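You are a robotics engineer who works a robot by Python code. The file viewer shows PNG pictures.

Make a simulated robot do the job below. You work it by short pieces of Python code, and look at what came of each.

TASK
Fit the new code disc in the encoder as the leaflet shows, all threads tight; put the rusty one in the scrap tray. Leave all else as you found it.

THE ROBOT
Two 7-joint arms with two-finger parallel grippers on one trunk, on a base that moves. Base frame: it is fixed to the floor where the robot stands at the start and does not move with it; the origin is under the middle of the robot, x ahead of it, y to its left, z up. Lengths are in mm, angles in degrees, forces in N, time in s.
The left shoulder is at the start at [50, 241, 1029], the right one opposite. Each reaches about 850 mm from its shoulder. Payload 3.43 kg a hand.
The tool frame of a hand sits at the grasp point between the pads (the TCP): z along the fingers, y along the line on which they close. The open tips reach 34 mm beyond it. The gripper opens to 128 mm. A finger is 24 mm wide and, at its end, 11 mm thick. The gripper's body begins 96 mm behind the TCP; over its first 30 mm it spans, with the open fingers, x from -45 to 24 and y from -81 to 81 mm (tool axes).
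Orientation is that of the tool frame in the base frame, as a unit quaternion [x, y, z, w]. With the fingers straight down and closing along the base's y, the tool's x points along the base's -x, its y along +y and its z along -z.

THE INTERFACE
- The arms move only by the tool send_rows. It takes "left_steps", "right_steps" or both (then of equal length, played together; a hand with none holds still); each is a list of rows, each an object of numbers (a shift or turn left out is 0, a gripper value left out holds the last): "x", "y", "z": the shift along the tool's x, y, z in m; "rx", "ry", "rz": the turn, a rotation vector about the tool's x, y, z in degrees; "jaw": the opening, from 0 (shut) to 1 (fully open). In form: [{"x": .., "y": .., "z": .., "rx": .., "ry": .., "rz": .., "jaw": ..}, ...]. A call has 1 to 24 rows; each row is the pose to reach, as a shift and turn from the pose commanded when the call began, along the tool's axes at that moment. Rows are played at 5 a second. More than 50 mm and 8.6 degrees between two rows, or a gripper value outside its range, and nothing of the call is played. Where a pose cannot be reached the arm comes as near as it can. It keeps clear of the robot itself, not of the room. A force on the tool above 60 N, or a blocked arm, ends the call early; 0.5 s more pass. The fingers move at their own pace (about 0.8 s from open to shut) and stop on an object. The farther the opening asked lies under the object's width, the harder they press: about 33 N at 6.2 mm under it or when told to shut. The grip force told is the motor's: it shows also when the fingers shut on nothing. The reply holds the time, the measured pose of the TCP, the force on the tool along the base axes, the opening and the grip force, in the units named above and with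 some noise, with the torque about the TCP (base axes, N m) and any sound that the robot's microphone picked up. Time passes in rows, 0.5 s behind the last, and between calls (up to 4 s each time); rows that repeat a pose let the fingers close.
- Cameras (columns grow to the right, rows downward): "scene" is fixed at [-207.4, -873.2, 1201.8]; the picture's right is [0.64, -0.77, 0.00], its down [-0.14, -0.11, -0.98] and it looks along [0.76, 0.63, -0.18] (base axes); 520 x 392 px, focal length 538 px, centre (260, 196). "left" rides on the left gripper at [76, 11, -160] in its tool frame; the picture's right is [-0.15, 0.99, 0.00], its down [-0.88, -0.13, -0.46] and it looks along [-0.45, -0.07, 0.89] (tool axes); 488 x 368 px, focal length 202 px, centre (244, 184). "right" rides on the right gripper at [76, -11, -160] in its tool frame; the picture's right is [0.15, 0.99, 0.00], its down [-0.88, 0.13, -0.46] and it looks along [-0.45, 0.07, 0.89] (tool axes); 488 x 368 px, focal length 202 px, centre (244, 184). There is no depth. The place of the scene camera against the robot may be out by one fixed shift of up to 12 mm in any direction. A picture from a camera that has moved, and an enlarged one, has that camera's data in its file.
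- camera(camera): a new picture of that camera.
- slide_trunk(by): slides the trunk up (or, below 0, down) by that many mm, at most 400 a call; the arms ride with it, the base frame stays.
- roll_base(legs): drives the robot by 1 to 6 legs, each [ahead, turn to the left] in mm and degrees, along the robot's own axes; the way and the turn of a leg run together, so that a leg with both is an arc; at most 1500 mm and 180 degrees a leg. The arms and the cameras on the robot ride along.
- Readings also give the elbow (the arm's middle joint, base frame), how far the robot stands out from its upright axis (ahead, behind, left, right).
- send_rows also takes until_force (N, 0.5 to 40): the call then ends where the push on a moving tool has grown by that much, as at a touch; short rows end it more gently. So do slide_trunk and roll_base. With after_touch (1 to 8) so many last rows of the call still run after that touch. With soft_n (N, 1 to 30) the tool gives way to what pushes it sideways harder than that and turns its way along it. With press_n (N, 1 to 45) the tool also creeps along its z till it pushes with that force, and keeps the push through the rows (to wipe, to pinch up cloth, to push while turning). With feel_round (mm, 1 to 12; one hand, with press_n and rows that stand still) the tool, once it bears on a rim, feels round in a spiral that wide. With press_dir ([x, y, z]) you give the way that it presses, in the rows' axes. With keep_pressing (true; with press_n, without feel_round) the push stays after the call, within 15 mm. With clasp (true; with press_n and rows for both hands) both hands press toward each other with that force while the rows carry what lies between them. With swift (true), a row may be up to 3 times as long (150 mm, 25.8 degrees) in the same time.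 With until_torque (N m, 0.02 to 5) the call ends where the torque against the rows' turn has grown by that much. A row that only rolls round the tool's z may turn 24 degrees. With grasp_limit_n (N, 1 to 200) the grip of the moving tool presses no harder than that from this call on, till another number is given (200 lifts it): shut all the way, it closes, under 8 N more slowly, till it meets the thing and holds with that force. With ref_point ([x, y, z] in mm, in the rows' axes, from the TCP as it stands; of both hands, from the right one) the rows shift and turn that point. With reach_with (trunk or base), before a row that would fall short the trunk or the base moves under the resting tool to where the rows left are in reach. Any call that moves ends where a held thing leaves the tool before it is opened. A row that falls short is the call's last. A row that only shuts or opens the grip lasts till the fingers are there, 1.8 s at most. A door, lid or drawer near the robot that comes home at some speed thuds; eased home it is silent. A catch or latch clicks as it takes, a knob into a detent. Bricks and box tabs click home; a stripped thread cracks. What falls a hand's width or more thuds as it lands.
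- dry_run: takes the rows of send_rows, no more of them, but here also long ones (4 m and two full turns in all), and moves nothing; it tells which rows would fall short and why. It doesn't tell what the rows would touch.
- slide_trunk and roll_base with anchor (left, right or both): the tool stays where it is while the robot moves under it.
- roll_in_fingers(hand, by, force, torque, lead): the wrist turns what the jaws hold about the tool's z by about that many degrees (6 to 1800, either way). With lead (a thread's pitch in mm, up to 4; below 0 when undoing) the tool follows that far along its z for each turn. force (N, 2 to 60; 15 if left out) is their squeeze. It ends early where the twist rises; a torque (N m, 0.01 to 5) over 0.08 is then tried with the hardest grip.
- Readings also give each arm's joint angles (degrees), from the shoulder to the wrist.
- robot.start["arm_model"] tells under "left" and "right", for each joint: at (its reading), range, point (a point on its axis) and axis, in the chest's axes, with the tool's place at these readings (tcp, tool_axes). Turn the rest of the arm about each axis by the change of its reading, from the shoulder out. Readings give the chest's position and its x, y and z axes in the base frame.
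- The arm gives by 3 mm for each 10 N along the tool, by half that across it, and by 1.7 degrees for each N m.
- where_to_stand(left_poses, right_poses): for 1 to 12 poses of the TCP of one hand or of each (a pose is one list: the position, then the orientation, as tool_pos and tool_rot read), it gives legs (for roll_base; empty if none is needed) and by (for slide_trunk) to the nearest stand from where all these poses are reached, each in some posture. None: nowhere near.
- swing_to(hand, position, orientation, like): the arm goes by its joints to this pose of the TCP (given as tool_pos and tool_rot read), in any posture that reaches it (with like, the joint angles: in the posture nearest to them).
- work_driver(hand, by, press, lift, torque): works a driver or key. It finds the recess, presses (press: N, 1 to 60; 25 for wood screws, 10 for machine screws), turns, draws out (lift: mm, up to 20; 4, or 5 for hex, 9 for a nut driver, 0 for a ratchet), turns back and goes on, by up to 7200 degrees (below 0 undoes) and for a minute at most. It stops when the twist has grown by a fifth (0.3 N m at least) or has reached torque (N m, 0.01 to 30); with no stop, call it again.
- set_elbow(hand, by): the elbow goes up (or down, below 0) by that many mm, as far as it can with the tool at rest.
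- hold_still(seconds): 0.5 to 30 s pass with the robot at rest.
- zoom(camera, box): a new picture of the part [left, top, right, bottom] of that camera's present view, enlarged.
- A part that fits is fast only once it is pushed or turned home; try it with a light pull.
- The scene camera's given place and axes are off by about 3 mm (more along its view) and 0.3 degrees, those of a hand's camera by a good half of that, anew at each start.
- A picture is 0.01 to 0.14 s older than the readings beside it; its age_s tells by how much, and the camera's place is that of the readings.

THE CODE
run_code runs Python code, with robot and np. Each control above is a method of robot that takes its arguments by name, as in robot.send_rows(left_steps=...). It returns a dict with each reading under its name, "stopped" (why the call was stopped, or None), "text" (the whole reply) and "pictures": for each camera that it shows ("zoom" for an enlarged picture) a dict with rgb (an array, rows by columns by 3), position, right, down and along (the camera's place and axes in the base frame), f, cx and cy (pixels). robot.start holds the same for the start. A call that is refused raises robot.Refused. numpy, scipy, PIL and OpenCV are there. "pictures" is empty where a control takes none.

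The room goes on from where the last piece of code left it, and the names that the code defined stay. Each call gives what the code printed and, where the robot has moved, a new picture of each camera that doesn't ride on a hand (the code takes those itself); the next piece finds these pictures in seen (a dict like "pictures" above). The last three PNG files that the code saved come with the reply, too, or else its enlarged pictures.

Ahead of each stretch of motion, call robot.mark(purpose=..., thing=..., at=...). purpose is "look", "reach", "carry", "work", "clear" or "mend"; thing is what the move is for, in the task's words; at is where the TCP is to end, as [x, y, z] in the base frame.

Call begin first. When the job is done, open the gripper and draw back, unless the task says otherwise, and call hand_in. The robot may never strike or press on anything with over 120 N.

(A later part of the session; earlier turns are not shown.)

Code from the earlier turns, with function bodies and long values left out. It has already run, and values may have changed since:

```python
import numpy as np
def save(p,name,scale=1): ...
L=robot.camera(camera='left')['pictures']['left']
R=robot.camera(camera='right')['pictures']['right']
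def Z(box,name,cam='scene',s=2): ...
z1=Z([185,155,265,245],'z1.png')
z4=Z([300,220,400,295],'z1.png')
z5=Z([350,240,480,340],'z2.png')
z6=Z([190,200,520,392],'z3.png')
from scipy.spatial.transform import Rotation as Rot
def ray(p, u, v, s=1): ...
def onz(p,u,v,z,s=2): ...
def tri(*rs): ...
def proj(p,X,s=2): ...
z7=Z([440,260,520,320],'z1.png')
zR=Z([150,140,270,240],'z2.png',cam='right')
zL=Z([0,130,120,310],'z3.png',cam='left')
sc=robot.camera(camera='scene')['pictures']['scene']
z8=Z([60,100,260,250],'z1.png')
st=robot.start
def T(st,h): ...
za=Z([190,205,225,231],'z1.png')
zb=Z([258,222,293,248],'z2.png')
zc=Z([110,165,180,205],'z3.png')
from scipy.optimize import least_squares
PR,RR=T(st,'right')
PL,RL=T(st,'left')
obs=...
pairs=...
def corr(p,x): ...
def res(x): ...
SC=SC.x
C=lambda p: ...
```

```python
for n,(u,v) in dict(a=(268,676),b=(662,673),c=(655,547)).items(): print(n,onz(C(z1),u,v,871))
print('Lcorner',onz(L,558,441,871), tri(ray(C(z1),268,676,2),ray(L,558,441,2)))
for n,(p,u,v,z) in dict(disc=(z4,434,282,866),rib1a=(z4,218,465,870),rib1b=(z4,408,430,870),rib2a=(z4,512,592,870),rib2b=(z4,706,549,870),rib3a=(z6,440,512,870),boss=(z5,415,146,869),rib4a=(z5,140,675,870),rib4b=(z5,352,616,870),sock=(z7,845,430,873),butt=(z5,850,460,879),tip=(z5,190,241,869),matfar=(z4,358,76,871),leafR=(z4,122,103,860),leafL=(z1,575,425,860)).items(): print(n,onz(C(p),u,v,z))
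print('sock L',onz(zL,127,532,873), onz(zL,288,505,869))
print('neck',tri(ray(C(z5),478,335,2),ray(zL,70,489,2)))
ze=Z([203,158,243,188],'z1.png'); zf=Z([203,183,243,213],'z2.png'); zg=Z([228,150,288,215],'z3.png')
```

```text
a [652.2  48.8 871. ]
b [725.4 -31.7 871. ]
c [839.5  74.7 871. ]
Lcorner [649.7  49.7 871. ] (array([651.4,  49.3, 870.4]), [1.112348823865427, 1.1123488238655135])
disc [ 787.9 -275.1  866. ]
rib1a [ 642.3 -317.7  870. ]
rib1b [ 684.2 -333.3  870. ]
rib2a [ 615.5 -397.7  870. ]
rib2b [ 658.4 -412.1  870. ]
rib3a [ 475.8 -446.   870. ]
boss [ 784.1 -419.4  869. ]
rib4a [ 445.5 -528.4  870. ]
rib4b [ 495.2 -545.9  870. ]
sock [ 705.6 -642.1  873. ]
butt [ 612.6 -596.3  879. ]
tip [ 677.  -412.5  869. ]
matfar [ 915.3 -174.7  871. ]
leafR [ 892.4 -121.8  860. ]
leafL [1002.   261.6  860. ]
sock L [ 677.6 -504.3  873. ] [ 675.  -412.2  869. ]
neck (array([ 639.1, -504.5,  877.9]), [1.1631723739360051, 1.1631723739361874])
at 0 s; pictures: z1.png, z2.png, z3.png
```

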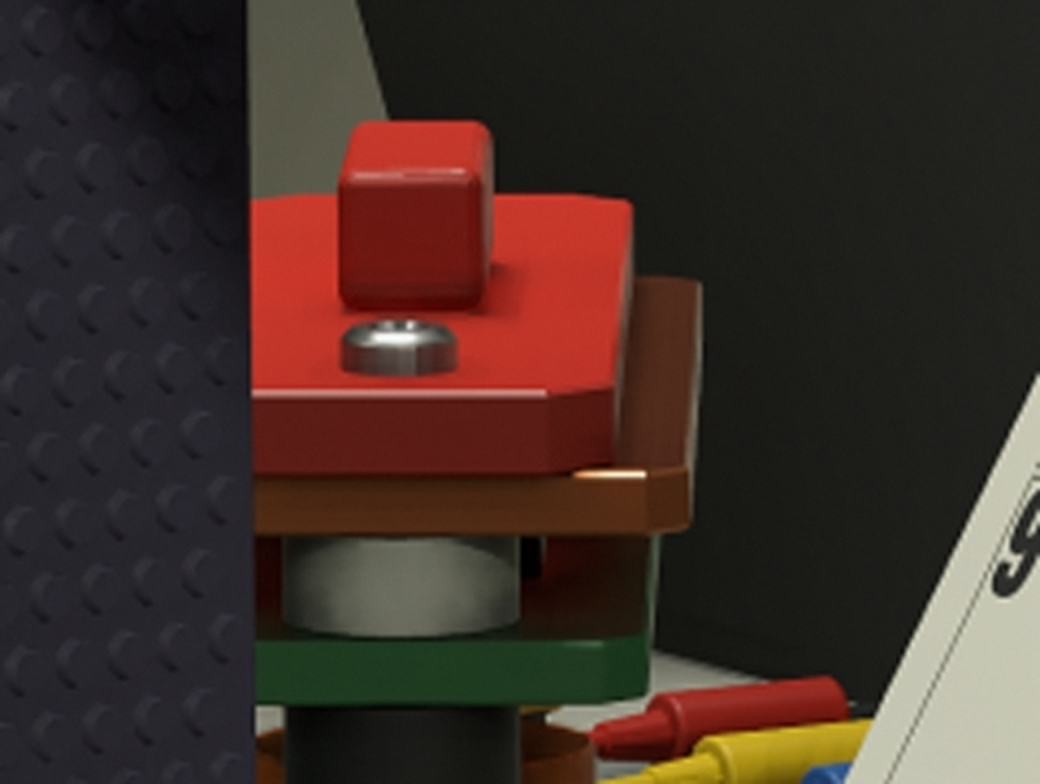

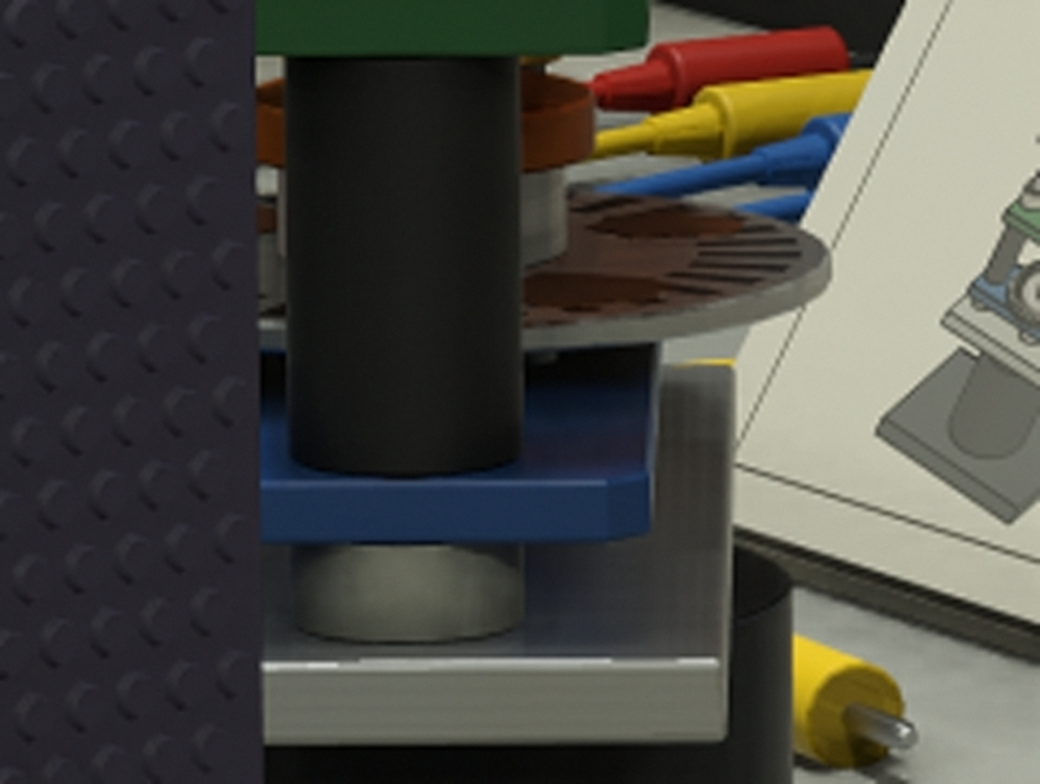

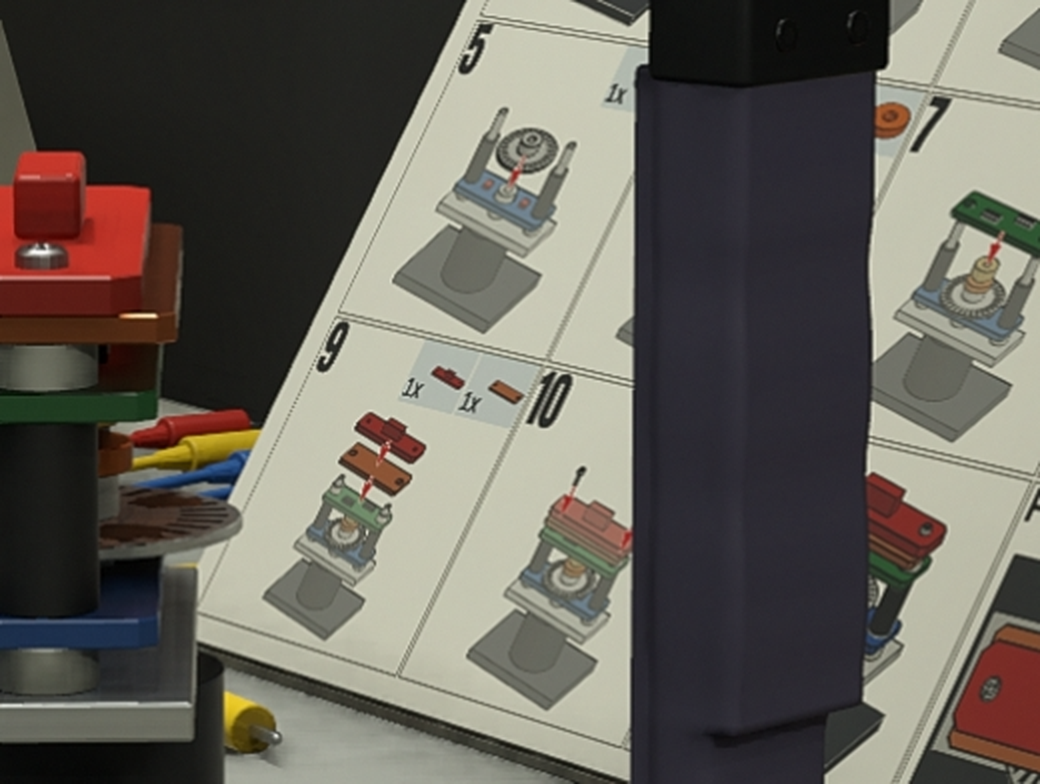

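```python
zr=Z([250,0,488,180],'z1.png',cam='right')
th=np.radians(-18.4); U=np.array([np.cos(th),np.sin(th),0]); V=np.array([-np.sin(th),np.cos(th),0])
def uv(X): return np.array([X[0]*U[0]+X[1]*U[1],X[0]*V[0]+X[1]*V[1]])
def xy(u,v,z): return U*u+V*v+np.array([0,0,z])
def down(yaw):
    # fingers down; yaw = heading of tool -x (deg)
    return Rot.from_euler('z',yaw,degrees=True)*Rot.from_quat([0,1,0,0])
def pose(P,r): return [float(a) for a in P]+[float(a) for a in r.as_quat()]
for u,v in ((640,125),(790,150),(600,60),(690,70),(735,110),(840,110)): print(u,v,onz(R,u,v,60),onz(R,u,v,0))
E=np.array([746,62,0.])
w=robot.where_to_stand(left_poses=[pose(E+[-38,-35,1190],down(0)),pose(E+[38,35,1190],down(0))],
  right_poses=[pose(E+[0,0,1060],down(43)),pose(E+[0,0,990],down(43)),pose([788,-275,900],down(0)),pose([678,-504,900],down(0)),pose([630,-530,900],down(70))])
print(w['text'])
w=robot.where_to_stand(right_poses=[pose(E+[0,0,1060],down(43)),pose(E+[0,0,990],down(43)),pose([788,-275,900],down(0)),pose([678,-504,900],down(0)),pose([705,-642,900],down(0))])
print(w['text'])
```

```text
640 125 [160.6 -14.7  60. ] [153.7   3.8   0. ]
790 150 [157.8 367.1  60. ] [150.8 405.9   0. ]
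600 60 [  52.2 -143.9   60. ] [  39.5 -132.2    0. ]
690 70 [40.2 64.1 60. ] [26.9 86.8  0. ]
735 110 [ 98.5 198.1  60. ] [ 88.3 227.9   0. ]
840 110 [ 62.3 443.8  60. ] [ 50.2 486.7   0. ]
legs: None
by: None
legs: [[225.0, 0.0], [0.0, 30.0]]
by: 100.0
at 0 s; pictures: scene, z1.png
```

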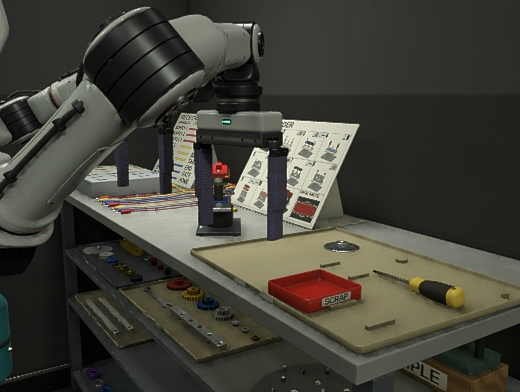

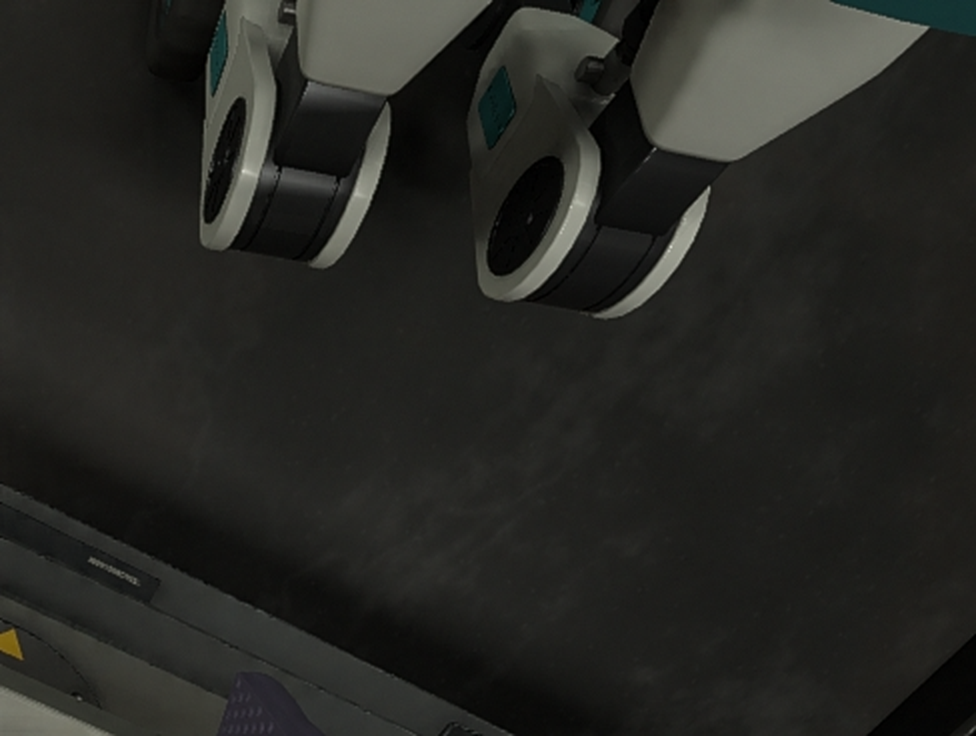

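```python
AM=robot.start['arm_model']
def fk(h,q,full=False):
    m=AM[h]; Rm=np.eye(3); t=np.zeros(3); pts=[];axs=[]
    for i in range(7):
        a=np.array(m['axis'][i]); a=a/np.linalg.norm(a); p=np.array(m['point'][i])
        pts.append(Rm@p+t); axs.append(Rm@a)
        Ri=Rot.from_rotvec(a*np.radians(q[i]-m['at'][i])).as_matrix()
        t=Rm@(p-Ri@p)+t; Rm=Rm@Ri
    P=Rm@np.array(m['tcp'])+t; Ro=Rm@np.array(m['tool_axes']).T
    return (P,Ro,np.array(pts),np.array(axs)) if full else (P,Ro)
def ik(h,P,Ro,q0,it=80,marg=4):
    rg=np.array(AM[h]['range'],float); lo=rg[:,0]+marg; hi=rg[:,1]-marg
    q=np.clip(np.array(q0,float),lo,hi)
    for k in range(it):
        p,r,pts,axs=fk(h,q,True)
        e=np.r_[(P-p)/300,Rot.from_matrix(Ro@r.T).as_rotvec()]
        if np.linalg.norm(e)<3e-4: break
        J=np.r_[np.cross(axs,p-pts).T/300,axs.T]
        w=np.ones(7)
        for _ in range(3):
            Jw=J*w; dq=w*(Jw.T@np.linalg.solve(Jw@Jw.T+2e-3*np.eye(6),e))
            bad=((q<=lo+1e-6)&(dq<0))|((q>=hi-1e-6)&(dq>0))
            if not bad.any(): break
            w[bad]=0
        dq=np.degrees(dq); dq*=min(1,15/max(1e-9,abs(dq).max()))
        q=np.clip(q+dq,lo,hi)
    return q,np.linalg.norm(e[:3])*300,np.degrees(np.linalg.norm(e[3:]))
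def tochest(P,r,stand):
    x,y,hd,tz=stand; Rz=Rot.from_euler('z',hd,degrees=True).as_matrix()
    return Rz.T@(np.array(P)-[x,y,1028.2+tz]),Rz.T@r.as_matrix()
q0={'left':AM['left']['at'],'right':AM['right']['at']}
A=np.array([0.73,0.68,0])
targets=[('left','scr near',E-52*A+[0,0,1190],0),('left','scr far',E+52*A+[0,0,1210],0),
('right','scr far',E+52*A+[0,0,1075],43),('right','cover',E+[0,0,1090],43),('right','disc',E+[0,0,985],43),('right','new',[788,-275,900],0),('right','sock1',[678,-504,905],0),('right','sock2',[705,-642,905],-18),('right','drv',[630,-530,900],72),('right','drv2',[630,-530,900],-108),('right','tray',[504,-397,910],0),('right','rib',[650,-365,900],72),('right','rib34',[485,-495,900],72),('right','mat',[640,-170,900],43)]
for stand in ([262,-3,7,150],[262,-3,7,190],[240,0,15,150],[280,0,5,150]):
    print(stand)
    for h,n,P,yaw in targets:
        p,r=tochest(P,down(yaw),stand); q,ep,er=ik(h,p,r,q0[h]); print('  ',h,n,np.round(q),round(ep,1),round(er,1))
```

```text
[262, -3, 7, 150]
   left scr near [ 115.    1.  -78.   64.  109. -111.   62.] 0.0 0.0
   left scr far [ 120.   -1.  -92.   40.  112. -111.   37.] 0.0 0.0
   right scr far [ -62.  143.   77.  104.  -69.   70. -151.] 134.8 19.2
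   right cover [ -62.  143.   80.  106.  -68.   76. -149.] 104.1 15.3
   right disc [ -62.  143.   67.  111.  -72.   62. -148.] 112.2 15.1
   right new [ -56.  138.   30.   93.  -62.   56. -144.] 0.0 0.0
   right sock1 [ -61.   86.   56.   98.  -93.   85. -168.] 0.9 0.2
   right sock2 [  90.   88.  -97.   72.  -91.   82. -168.] 19.4 4.7
   right drv [ -36.  143.  -46.   99. -160.  -33. -138.] 24.4 5.2
   right drv2 [ 23. 108. -48. 102. -77.  65. -67.] 0.1 0.0
   right tray [ -57.   55.   61.  140. -101.  104. -155.] 9.4 1.4
   right rib [ -30.  143.  -18.  134. -114.   18. -168.] 42.8 10.9
   right rib34 [ -17.  143.  -66.  127. -160.  -13. -155.] 23.7 2.6
   right mat [ -50.  143.   33.  127.  -78.   49. -147.] 0.0 0.0
[262, -3, 7, 190]
   left scr near [ 107.    3.  -74.   71.  102. -111.   66.] 0.0 0.0
   left scr far [ 112.    3.  -81.   50.  101. -111.   44.] 0.0 0.0
   right scr far [ -62.  143.   72.  106.  -70.   65. -151.] 137.3 18.9
   right cover [ -62.  143.   75.  108.  -69.   71. -149.] 104.9 15.0
   right disc [ -62.  143.   62.  113.  -74.   57. -148.] 120.7 15.4
   right new [ -62.  139.   30.   91.  -64.   51. -144.] 0.0 0.0
   right sock1 [ -54.   87.   41.   96.  -93.   78. -168.] 0.7 0.2
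   right sock2 [  68.   87.  -81.   70.  -90.   76. -168.] 19.2 4.8
   right drv [ -42.  143.  -42.  100. -160.  -28. -136.] 10.3 2.4
   right drv2 [ 19. 105. -49. 101. -80.  60. -66.] 0.0 0.0
   right tray [ -52.   49.   49.  140. -112.  103. -158.] 4.0 0.6
   right rib [ -38.  143.  -17.  129. -114.   15. -168.] 30.8 8.5
   right rib34 [ -26.  143.  -60.  127. -146.  -11. -164.] 0.0 0.0
   right mat [ -58.  143.   33.  125.  -87.   47. -142.] 0.0 0.0
[240, 0, 15, 150]
   left scr near [ 117.  -15.  -79.   41.  105. -111.   47.] 0.0 0.0
   left scr far [ 119.  -19. -102.    6.  117. -111.   17.] 20.8 2.1
   right scr far [ -62.  143.   75.   97.  -69.   76. -151.] 96.1 14.1
   right cover [ -62.  143.   79.   99.  -68.   83. -148.] 67.1 10.0
   right disc [ -62.  143.   64.  105.  -71.   67. -147.] 73.3 10.2
   right new [ -50.  127.   24.   95.  -66.   58. -144.] 0.0 0.0
   right sock1 [ -62.   75.   62.   99.  -98.   91. -168.] 7.7 1.9
   right sock2 [ -62.   81.   61.   72.  -97.   86. -168.] 25.5 6.1
   right drv [ -20.   85.    9.  140. -114.  111. -168.] 174.0 34.5
   right drv2 [ 34. 116. -65. 101. -72.  60. -72.] 0.0 0.0
   right tray [ -62.   43.   70.  140. -103.  105. -160.] 6.2 0.9
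   right rib [ -26.  143.  -34.  132. -116.   10. -168.] 41.6 9.9
   right rib34 [ -29.   83.   12.  140. -107.  111. -168.] 146.9 34.0
   right mat [ -44.  131.   26.  129.  -82.   53. -147.] 0.0 0.0
[280, 0, 5, 150]
   left scr near [ 115.    5.  -78.   72.  111. -111.   68.] 0.1 0.0
   left scr far [ 120.    6.  -89.   52.  112. -111.   46.] 0.0 0.0
   right scr far [ -62.  143.   78.  107.  -69.   69. -151.] 138.8 19.7
   right cover [ -62.  143.   81.  108.  -67.   75. -148.] 108.1 15.8
   right disc [ -62.  143.   68.  114.  -72.   62. -147.] 116.6 15.6
   right new [ -56.  139.   30.   95.  -63.   55. -143.] 0.0 0.0
   right sock1 [ -56.   86.   51.  100.  -93.   86. -168.] 0.7 0.2
   right sock2 [  99.   88. -106.   73.  -91.   82. -168.] 18.6 4.6
   right drv [ -36.  143.  -46.  101. -160.  -31. -140.] 26.7 5.7
   right drv2 [ 23. 109. -47. 104. -78.  64. -67.] 0.0 0.0
   right tray [ -60.   56.   62.  140. -100.  102. -156.] 13.5 2.0
   right rib [ -30.  143.  -17.  135. -115.   19. -168.] 41.9 10.6
   right rib34 [ 100.   84. -143.  140. -130.   84. -168.] 150.4 25.4
   right mat [ -51.  143.   35.  129.  -80.   50. -145.] 0.0 0.0
at 0 s; pictures: none, as the robot has not moved
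```

```python
rng=np.random.default_rng(0)
def margin(h,q):
    rg=np.array(AM[h]['range'],float); return np.minimum(q-rg[:,0],rg[:,1]-q).min()
def allik(h,P,r,stand,n=25):
    p,Ro=tochest(P,r,stand); rg=np.array(AM[h]['range'],float); out=[]
    for k in range(n):
        q,ep,er=ik(h,p,Ro,rng.uniform(rg[:,0],rg[:,1])*0.8,it=50)
        if ep<1 and er<0.5: out.append(q)
    return sorted(out,key=lambda q:-margin(h,q))
targets=[('left','scr near',E-52*A+[0,0,1190],0),('left','scr far',E+52*A+[0,0,1210],0),
('right','scr far',E+52*A+[0,0,1075],-137),('right','scr far',E+52*A+[0,0,1075],43),('right','cover',E+[0,0,1090],-137),('right','cover',E+[0,0,1090],43),('right','disc',E+[0,0,985],-137),('right','new',[788,-275,900],-137),('right','sock1',[678,-504,905],-137),('right','sock2',[705,-642,905],-137),('right','drv',[630,-530,900],72),('right','drv2',[630,-530,900],-108),('right','tray',[504,-397,910],-137),('right','rib',[650,-365,900],-108),('right','rib34',[485,-495,900],-108),('right','mat',[640,-170,900],-137)]
import time
for stand in ([270,-3,12,170],):
    print(stand)
    for h,n,P,yaw in targets:
        o=allik(h,P,down(yaw),stand); print('  ',h,n,yaw,len(o))
        for q in o[:2]: print('        ',np.round(q),round(margin(h,q)),np.round(fk(h,q,True)[2][3]))
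```

```text
[270, -3, 12, 170]
   left scr near 0 10
         [ 133.   -5. -110.   63.  -41.   91. -131.] 18 [278. 194. 205.]
         [ 138.   -8. -119.   63.  147.  -88.   45.] 15 [261. 183. 221.]
   left scr far 0 6
         [ 119.   -6.  -94.   38.  114. -108.   35.] 7 [318. 186. 147.]
         [ 118.   -6.  -91.   38.  112. -109.   36.] 6 [320. 186. 144.]
   right scr far -137 5
         [ 111.    5. -103.   64.  -66.   89.   25.] 26 [ 341. -248.  107.]
         [ 110.    5. -102.   64.  -68.   90.   26.] 25 [ 343. -249.  104.]
   right scr far 43 10
         [ 113.    4. -107.   64.  118.  -87.   24.] 27 [ 338. -245.  117.]
         [ 115.    4. -110.   64.  121.  -86.   23.] 27 [ 334. -242.  125.]
   right cover -137 5
         [111.  14. -97.  80. -70.  92.  34.] 23 [ 336. -299.  108.]
         [ 93.  12. -71.  80. -90. 110.  37.] 5 [ 356. -289.   24.]
   right cover 43 8
         [ 132.    6. -127.   80.  138.  -74.   21.] 20 [ 290. -259.  197.]
         [  97.   13.  -76.   80.  -86.  106. -143.] 9 [ 353. -294.   41.]
   right disc -137 6
         [ 103.   15. -104.   85.  -76.   81.   37.] 34 [ 348. -302.   65.]
         [ 101.   16. -100.   85.  -79.   84.   37.] 31 [ 349. -305.   53.]
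   right new -137 8
         [  99.   65. -113.   99.  -89.   75.    2.] 34 [ 196. -515.   15.]
         [ 79.  67. -87.  99. -96.  83.   2.] 32 [ 189. -518.  -26.]
   right sock1 -137 19
         [ 58. 103. -75. 101. -86.  72. -33.] 43 [   9. -547.   32.]
         [ 39. 105. -61. 101. -82.  67. -33.] 42 [  18. -545.   55.]
   right sock2 -137 21
         [ 25.  96. -46.  65. -75.  73. -62.] 42 [  54. -551.   24.]
         [-11. 106. -29.  65. -56.  63. -67.] 41 [  82. -542.   69.]
   right drv 72 18
         [ 98.  12. 107. 105.  86.  70.   4.] 35 [ 346. -327.   38.]
         [ 56. 112. -80. 105. -83.  66. 113.] 35 [ -28. -536.   56.]
   right drv2 -108 22
         [ 74. 111. -91. 105. -88.  73. -67.] 36 [ -40. -537.   26.]
         [ 75. 111. -92. 105. -89.  73. -67.] 36 [ -41. -537.   23.]
   right tray -137 0
   right rib -108 16
         [ -41.   75.   36.  125. -103.   91.  -35.] 19 [  17. -544.  -62.]
         [ 67.  98. -82. 125. -96.  76. -32.] 19 [  30. -551.   12.]
   right rib34 -108 20
         [  69.   12.   98.  129.  -72. -100.  -22.] 15 [ 329. -327. -107.]
         [ 91.  16. 104. 129. -82. -79. -26.] 15 [ 342. -347.   -2.]
   right mat -137 14
         [  53.   61.  -63.  132. -107.   97.   35.] 12 [ 187. -505.  -91.]
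         [  52.   61.  -62.  132. -107.   97.   35.] 12 [ 186. -504.  -94.]
at 0 s; pictures: none, as the robot has not moved
```

```python
robot.mark(purpose='reach',thing='screwdriver',at=[366,-352,1215])
r=robot.slide_trunk(by=185); print(r['text'])
R2=robot.camera(camera='right')['pictures']['right']; L2=robot.camera(camera='left')['pictures']['left']
save(R2,'R.png',2); save(L2,'L.png',2)
zl=Z([225,112,370,235],'z1.png')
```

```text
time_s: 2.8
left_tool_pos: [471.0, 6.1, 1222.1]
left_tool_rot: [-0.001, 1.0, 0.0, 0.0]
left_contact_force: [-0.4, -0.3, 0.2]
left_torque: [0.0, 0.01, 0.01]
left_finger_gap: 128.1
left_grasp_force: 0.1
left_joint angles: [110.5, 3.6, -72.5, 62.9, 101.1, -115.4, 65.1]
left_elbow: [341.8, 242.6, 1325.6]
right_tool_pos: [366.7, -352.7, 1213.9]
right_tool_rot: [0.002, 1.0, 0.0, 0.0]
right_contact_force: [0.0, 0.6, -0.1]
right_torque: [0.0, -0.02, -0.02]
right_finger_gap: 128.0
right_grasp_force: 0.0
right_joint angles: [-9.7, 126.8, 31.1, 103.1, -50.2, 97.1, -150.8]
right_elbow: [101.5, -483.4, 1401.7]
trunk travel left (down, up): [-385.0, 16.0]
robot x, y, heading: [-2.1, -0.4, -0.1]
stands out: [516.0, 280.0, 312.0, 557.0]
chest position: [-0.2, 0.2, 1212.3]
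chest axes: [[1.0, 0.0, 0.0], [0.0, 1.0, 0.0], [0.0, 0.0, 1.0]]
at 3 s; pictures: scene, R.png, L.png, z1.png
```

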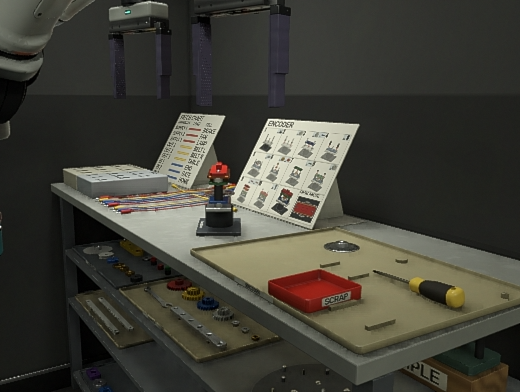

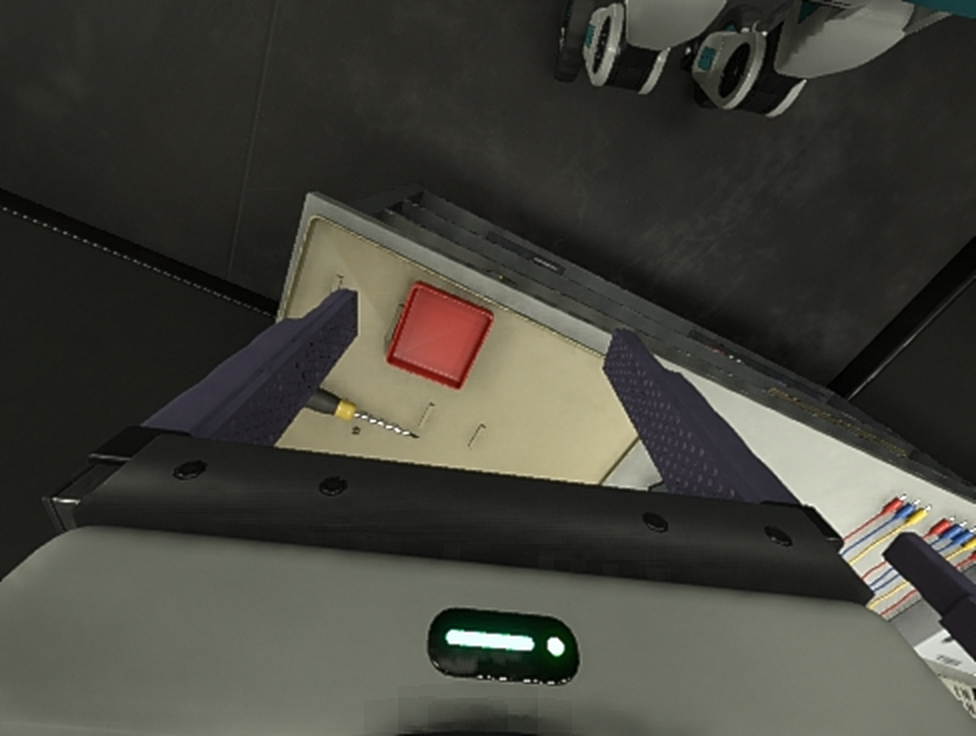

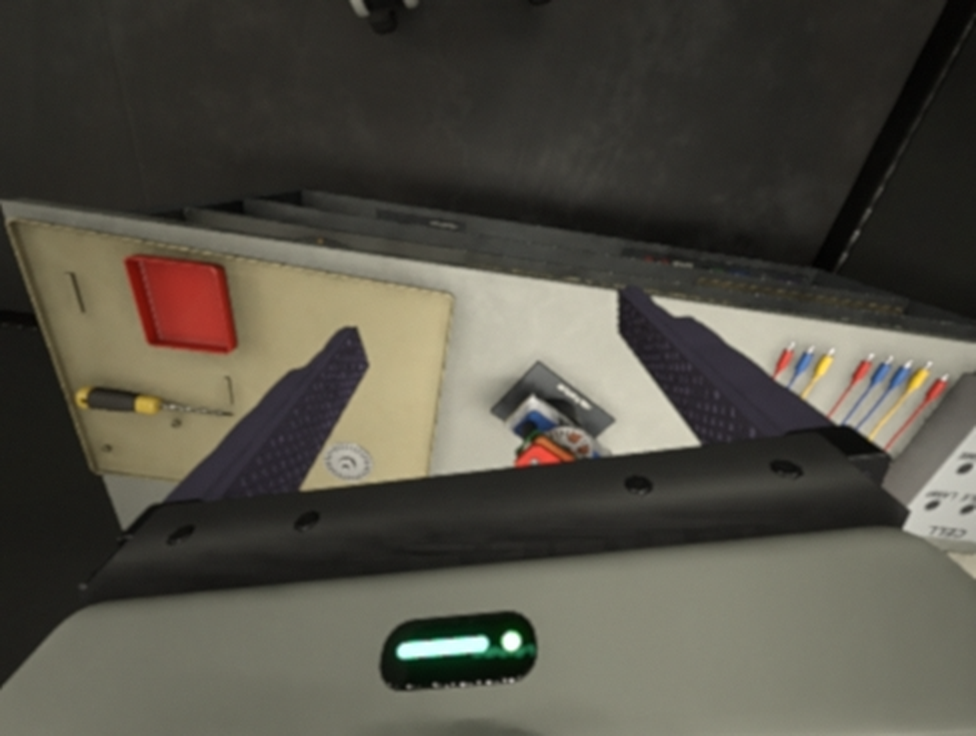

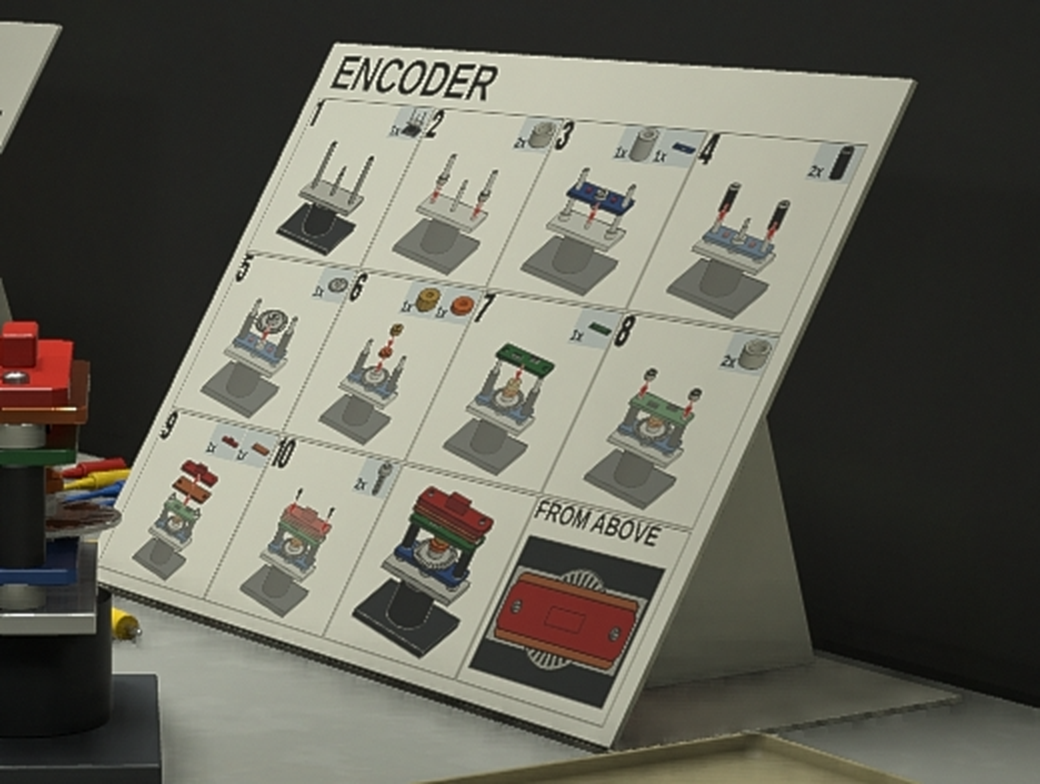

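```python
a=Z([243,148,303,184],'z1.png'); b=Z([232,172,302,216],'z2.png'); c=Z([252,124,312,160],'z3.png')
```

```text
at 3 s; pictures: z1.png, z2.png, z3.png
```

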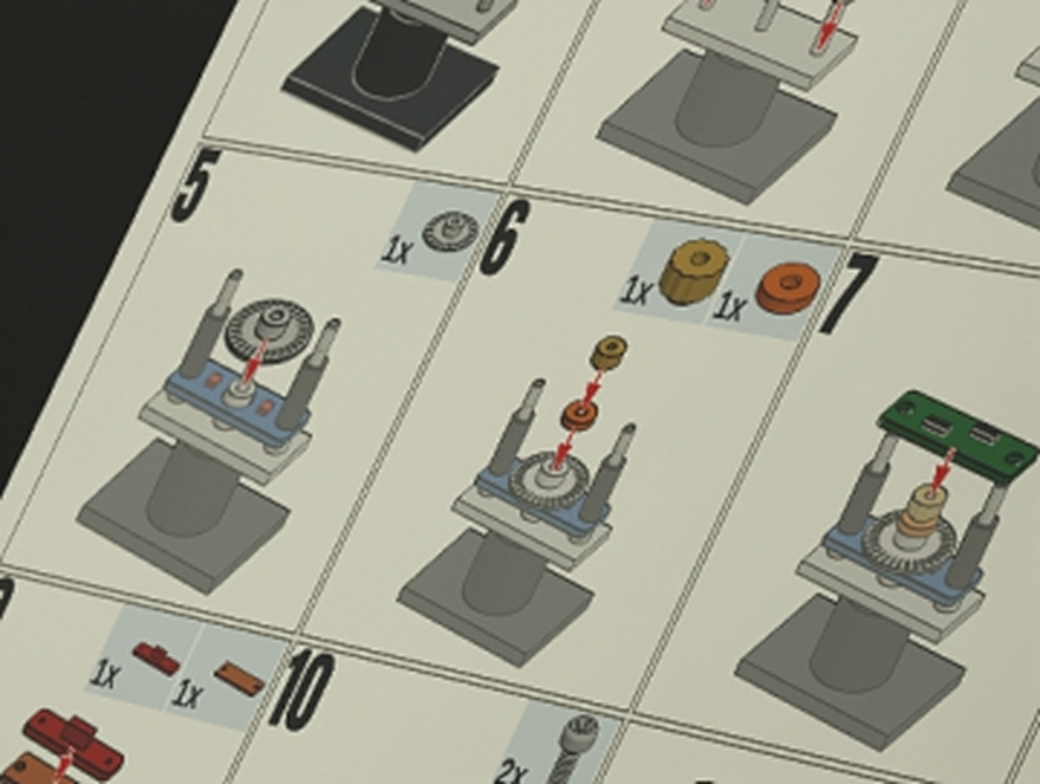

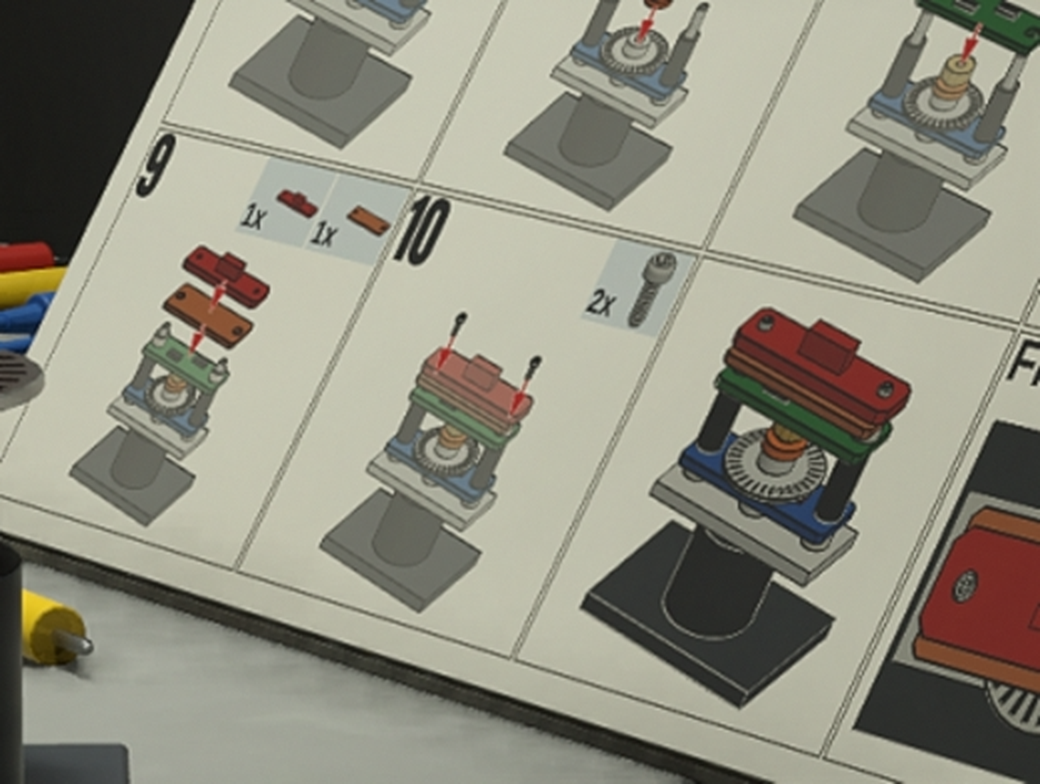

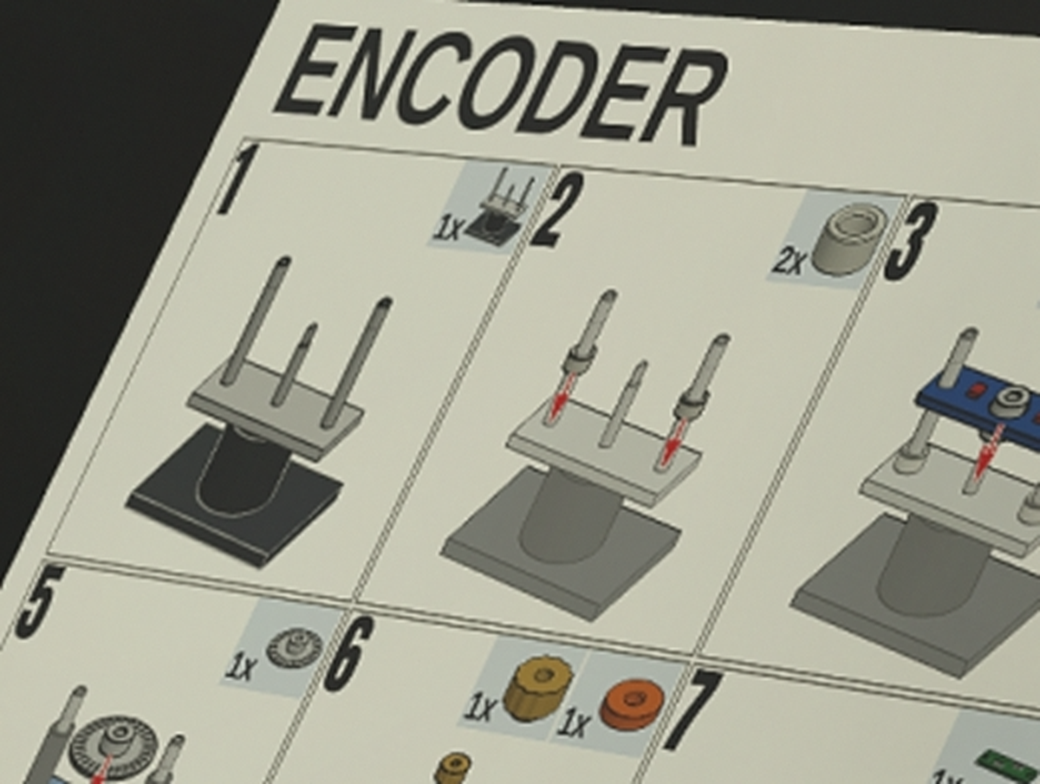

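```python
e1=Z([175,158,265,240],'z1.png'); e2=Z([235,170,315,240],'z2.png',cam='left'); d1=Z([140,180,260,240],'z3.png',cam='right')
```

```text
at 3 s; pictures: z1.png, z2.png, z3.png
```

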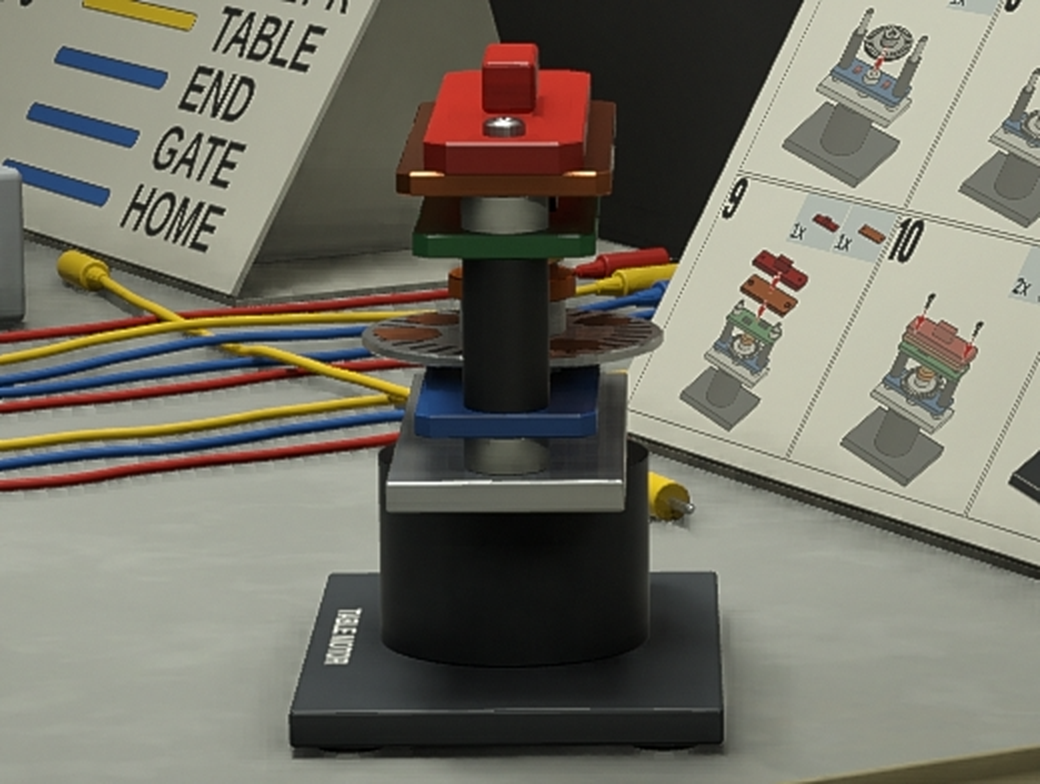

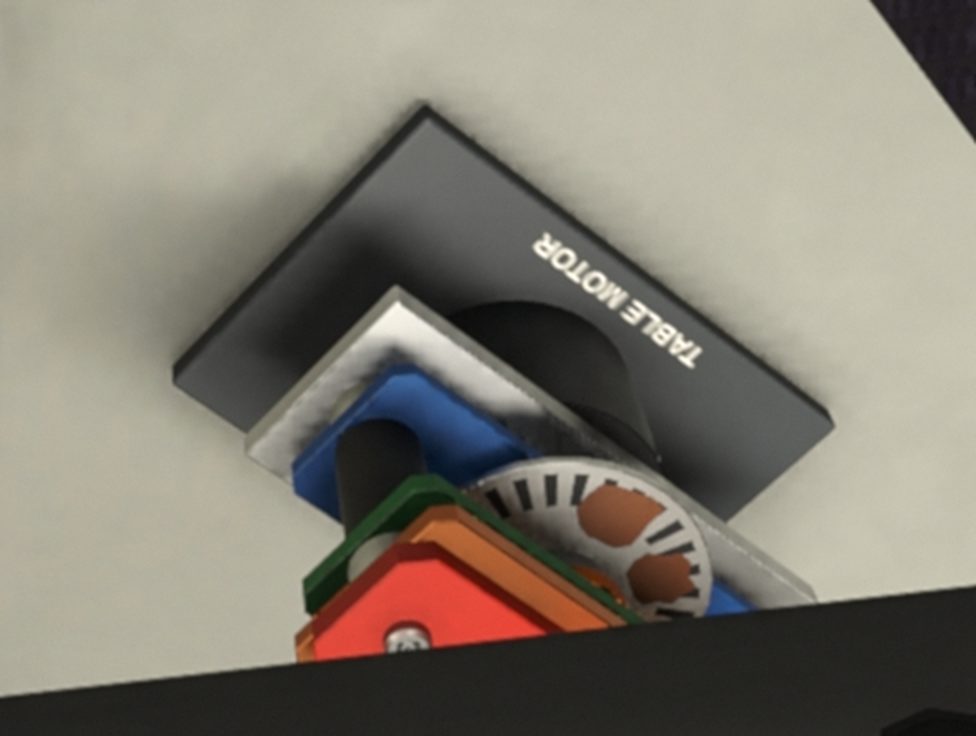

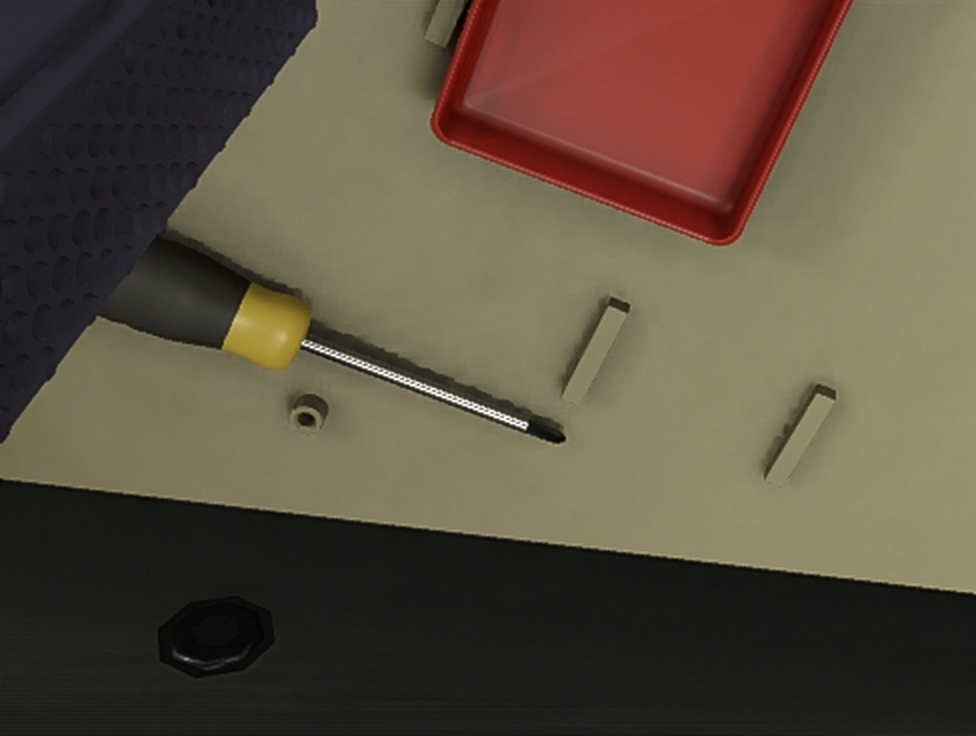

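```python
print('knee',tri(ray(R,610,125,2),ray(L,355,46,2)),onz(R2,635,93,480),onz(R2,778,116,480),onz(R2,565,82,100))
print('tip',tri(ray(d1,566,438,2),ray(zL,288,505,2),ray(C(z5),190,241,2)))
print('neck',tri(ray(d1,302,343,2),ray(zL,70,489,2),ray(C(z5),478,335,2)))
print('sock1',tri(ray(d1,305,418,2),ray(zL,127,532,2)))
print('rib1',tri(ray(d1,826,393,2),ray(C(z4),218,465,2)),tri(ray(d1,775,485,2),ray(C(z4),408,430,2)))
print('rib2',tri(ray(d1,619,305,2),ray(C(z4),512,592,2)),tri(ray(d1,571,403,2),ray(C(z4),706,549,2)))
print('base',tri(ray(e2,426,112,2),ray(C(e1),290,712,2)),tri(ray(e2,174,381,2),ray(C(e1),723,712,2)),tri(ray(e2,834,426,2),ray(C(e1),329,574,2)))
print('screw',tri(ray(e2,407,650,2),ray(C(e1),504,121,2)))
print('plate',tri(ray(e2,397,300,2),ray(C(e1),388,483,2)),tri(ray(e2,246,450,2),ray(C(e1),624,482,2)))
d2=Z([30,180,125,235],'z1.png',cam='left')
```

```text
knee (array([ 204.5, -168.2,  397.8]), [2.2239842871255187, 2.2239842871255897]) [ 139.2 -111.8  480. ] [135.3 166.3 480. ] [  78.1 -192.1  100. ]
tip (array([ 676.7, -413.6,  869.2]), [1.992548869417305, 1.4991789774980067, 0.8093163893642534])
neck (array([ 640.2, -506.8,  878.5]), [4.033649230125887, 0.7064616757920789, 3.527641950094096])
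sock1 (array([ 682.8, -512.4,  868.6]), [1.0842914447098448, 1.0842914447096135])
rib1 (array([ 642.1, -319.4,  870.9]), [1.3178582176243705, 1.3178582176244302]) (array([ 688. , -332.6,  869.6]), [1.501916189053185, 1.501916189053163])
rib2 (array([ 615.1, -398.8,  870.8]), [0.9103526593627208, 0.9103526593628012]) (array([ 660.3, -412.6,  870.4]), [1.55373174490422, 1.5537317449041401])
base (array([651.7,  49.3, 871.2]), [0.4641259558677519, 0.46412595586775507]) (array([727.4, -29.5, 869.7]), [0.05246905943448481, 0.05246905943448259]) (array([769.3, 157.8, 870.4]), [0.4367144574514181, 0.4367144574515734])
screw (array([ 706.8,   24.5, 1018. ]), [0.35109005931617204, 0.35109005931605725])
plate (array([673. ,  34.1, 928.9]), [0.04839881285659308, 0.04839881285646999]) (array([713.1,  -9. , 928.5]), [0.37507310595147325, 0.3750731059514177])
at 3 s; pictures: z1.png
```

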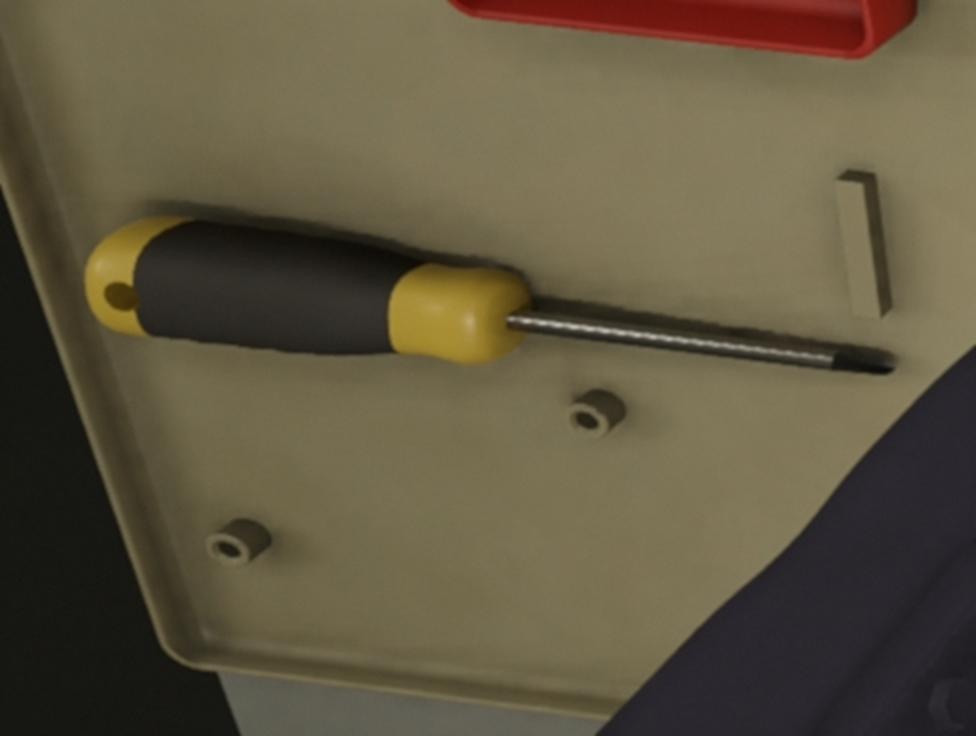

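```python
robot.mark(purpose='reach',thing='screwdriver',at=[701,-269,1214])
r=robot.roll_base(legs=[[285,9]]); print(r['text'])
R3=robot.camera(camera='right')['pictures']['right']; L3=robot.camera(camera='left')['pictures']['left']
save(R3,'R.png',2); save(L3,'L.png',2)
```

```text
time_s: 9.1
left_tool_pos: [724.0, 93.8, 1223.9]
left_tool_rot: [-0.074, 0.997, 0.0, 0.0]
left_contact_force: [0.3, -0.1, 0.5]
left_torque: [0.05, -0.02, -0.01]
left_finger_gap: 128.1
left_grasp_force: 0.1
left_joint angles: [110.6, 3.6, -72.5, 62.8, 101.1, -115.4, 65.1]
left_elbow: [561.0, 307.6, 1331.1]
right_tool_pos: [673.1, -275.4, 1214.0]
right_tool_rot: [-0.072, 0.997, 0.0, 0.0]
right_contact_force: [-0.2, -0.1, 0.0]
right_torque: [0.0, 0.01, -0.02]
right_finger_gap: 128.0
right_grasp_force: 0.0
right_joint angles: [-9.7, 126.8, 31.1, 103.0, -50.2, 97.1, -150.8]
right_elbow: [430.8, -445.6, 1400.9]
trunk travel left (down, up): [-383.0, 18.0]
robot x, y, heading: [259.7, 21.6, 8.3]
stands out: [516.0, 280.0, 312.0, 557.0]
chest position: [259.6, 18.5, 1211.7]
chest axes: [[0.9893, 0.1456, 0.0], [-0.1456, 0.9893, 0.0], [0.0, 0.0, 1.0]]
stops so far: 1
stopped in leg 1: the robot was blocked (the scanner: something stands in the base's way); the commanded pose is now the measured one
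at 9 s; pictures: scene, R.png, L.png
```

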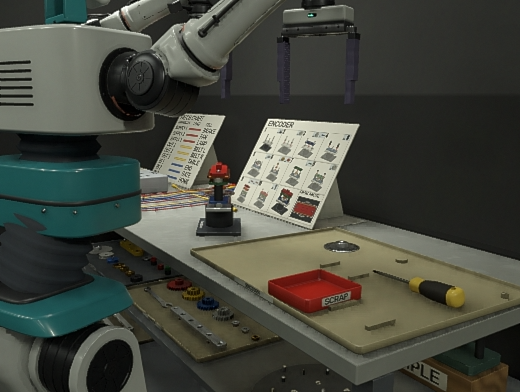

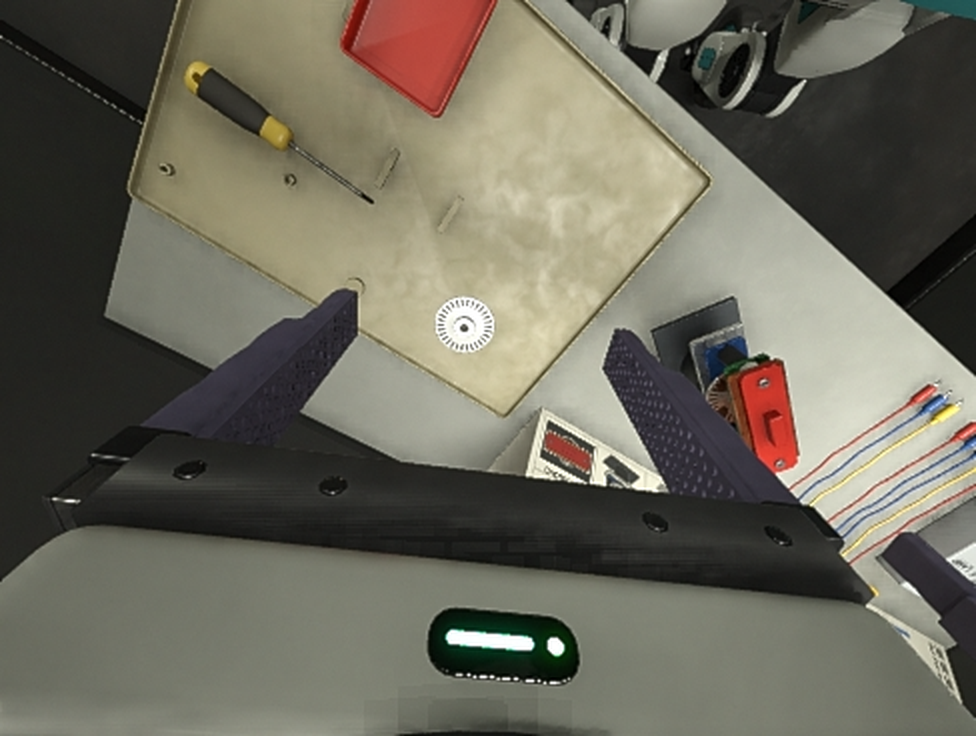

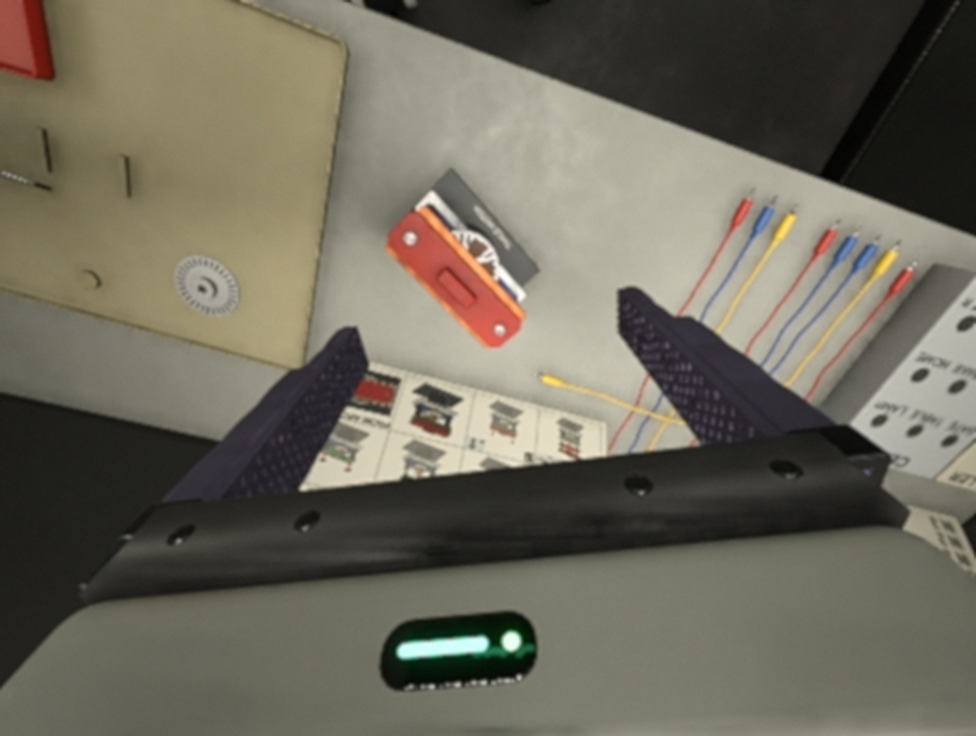

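```python
g1=Z([185,80,285,180],'z1.png',cam='left'); g2=Z([320,140,420,240],'z2.png',cam='right'); g3=Z([70,20,200,115],'z3.png',cam='right')
```

```text
at 9 s; pictures: z1.png, z2.png, z3.png
```

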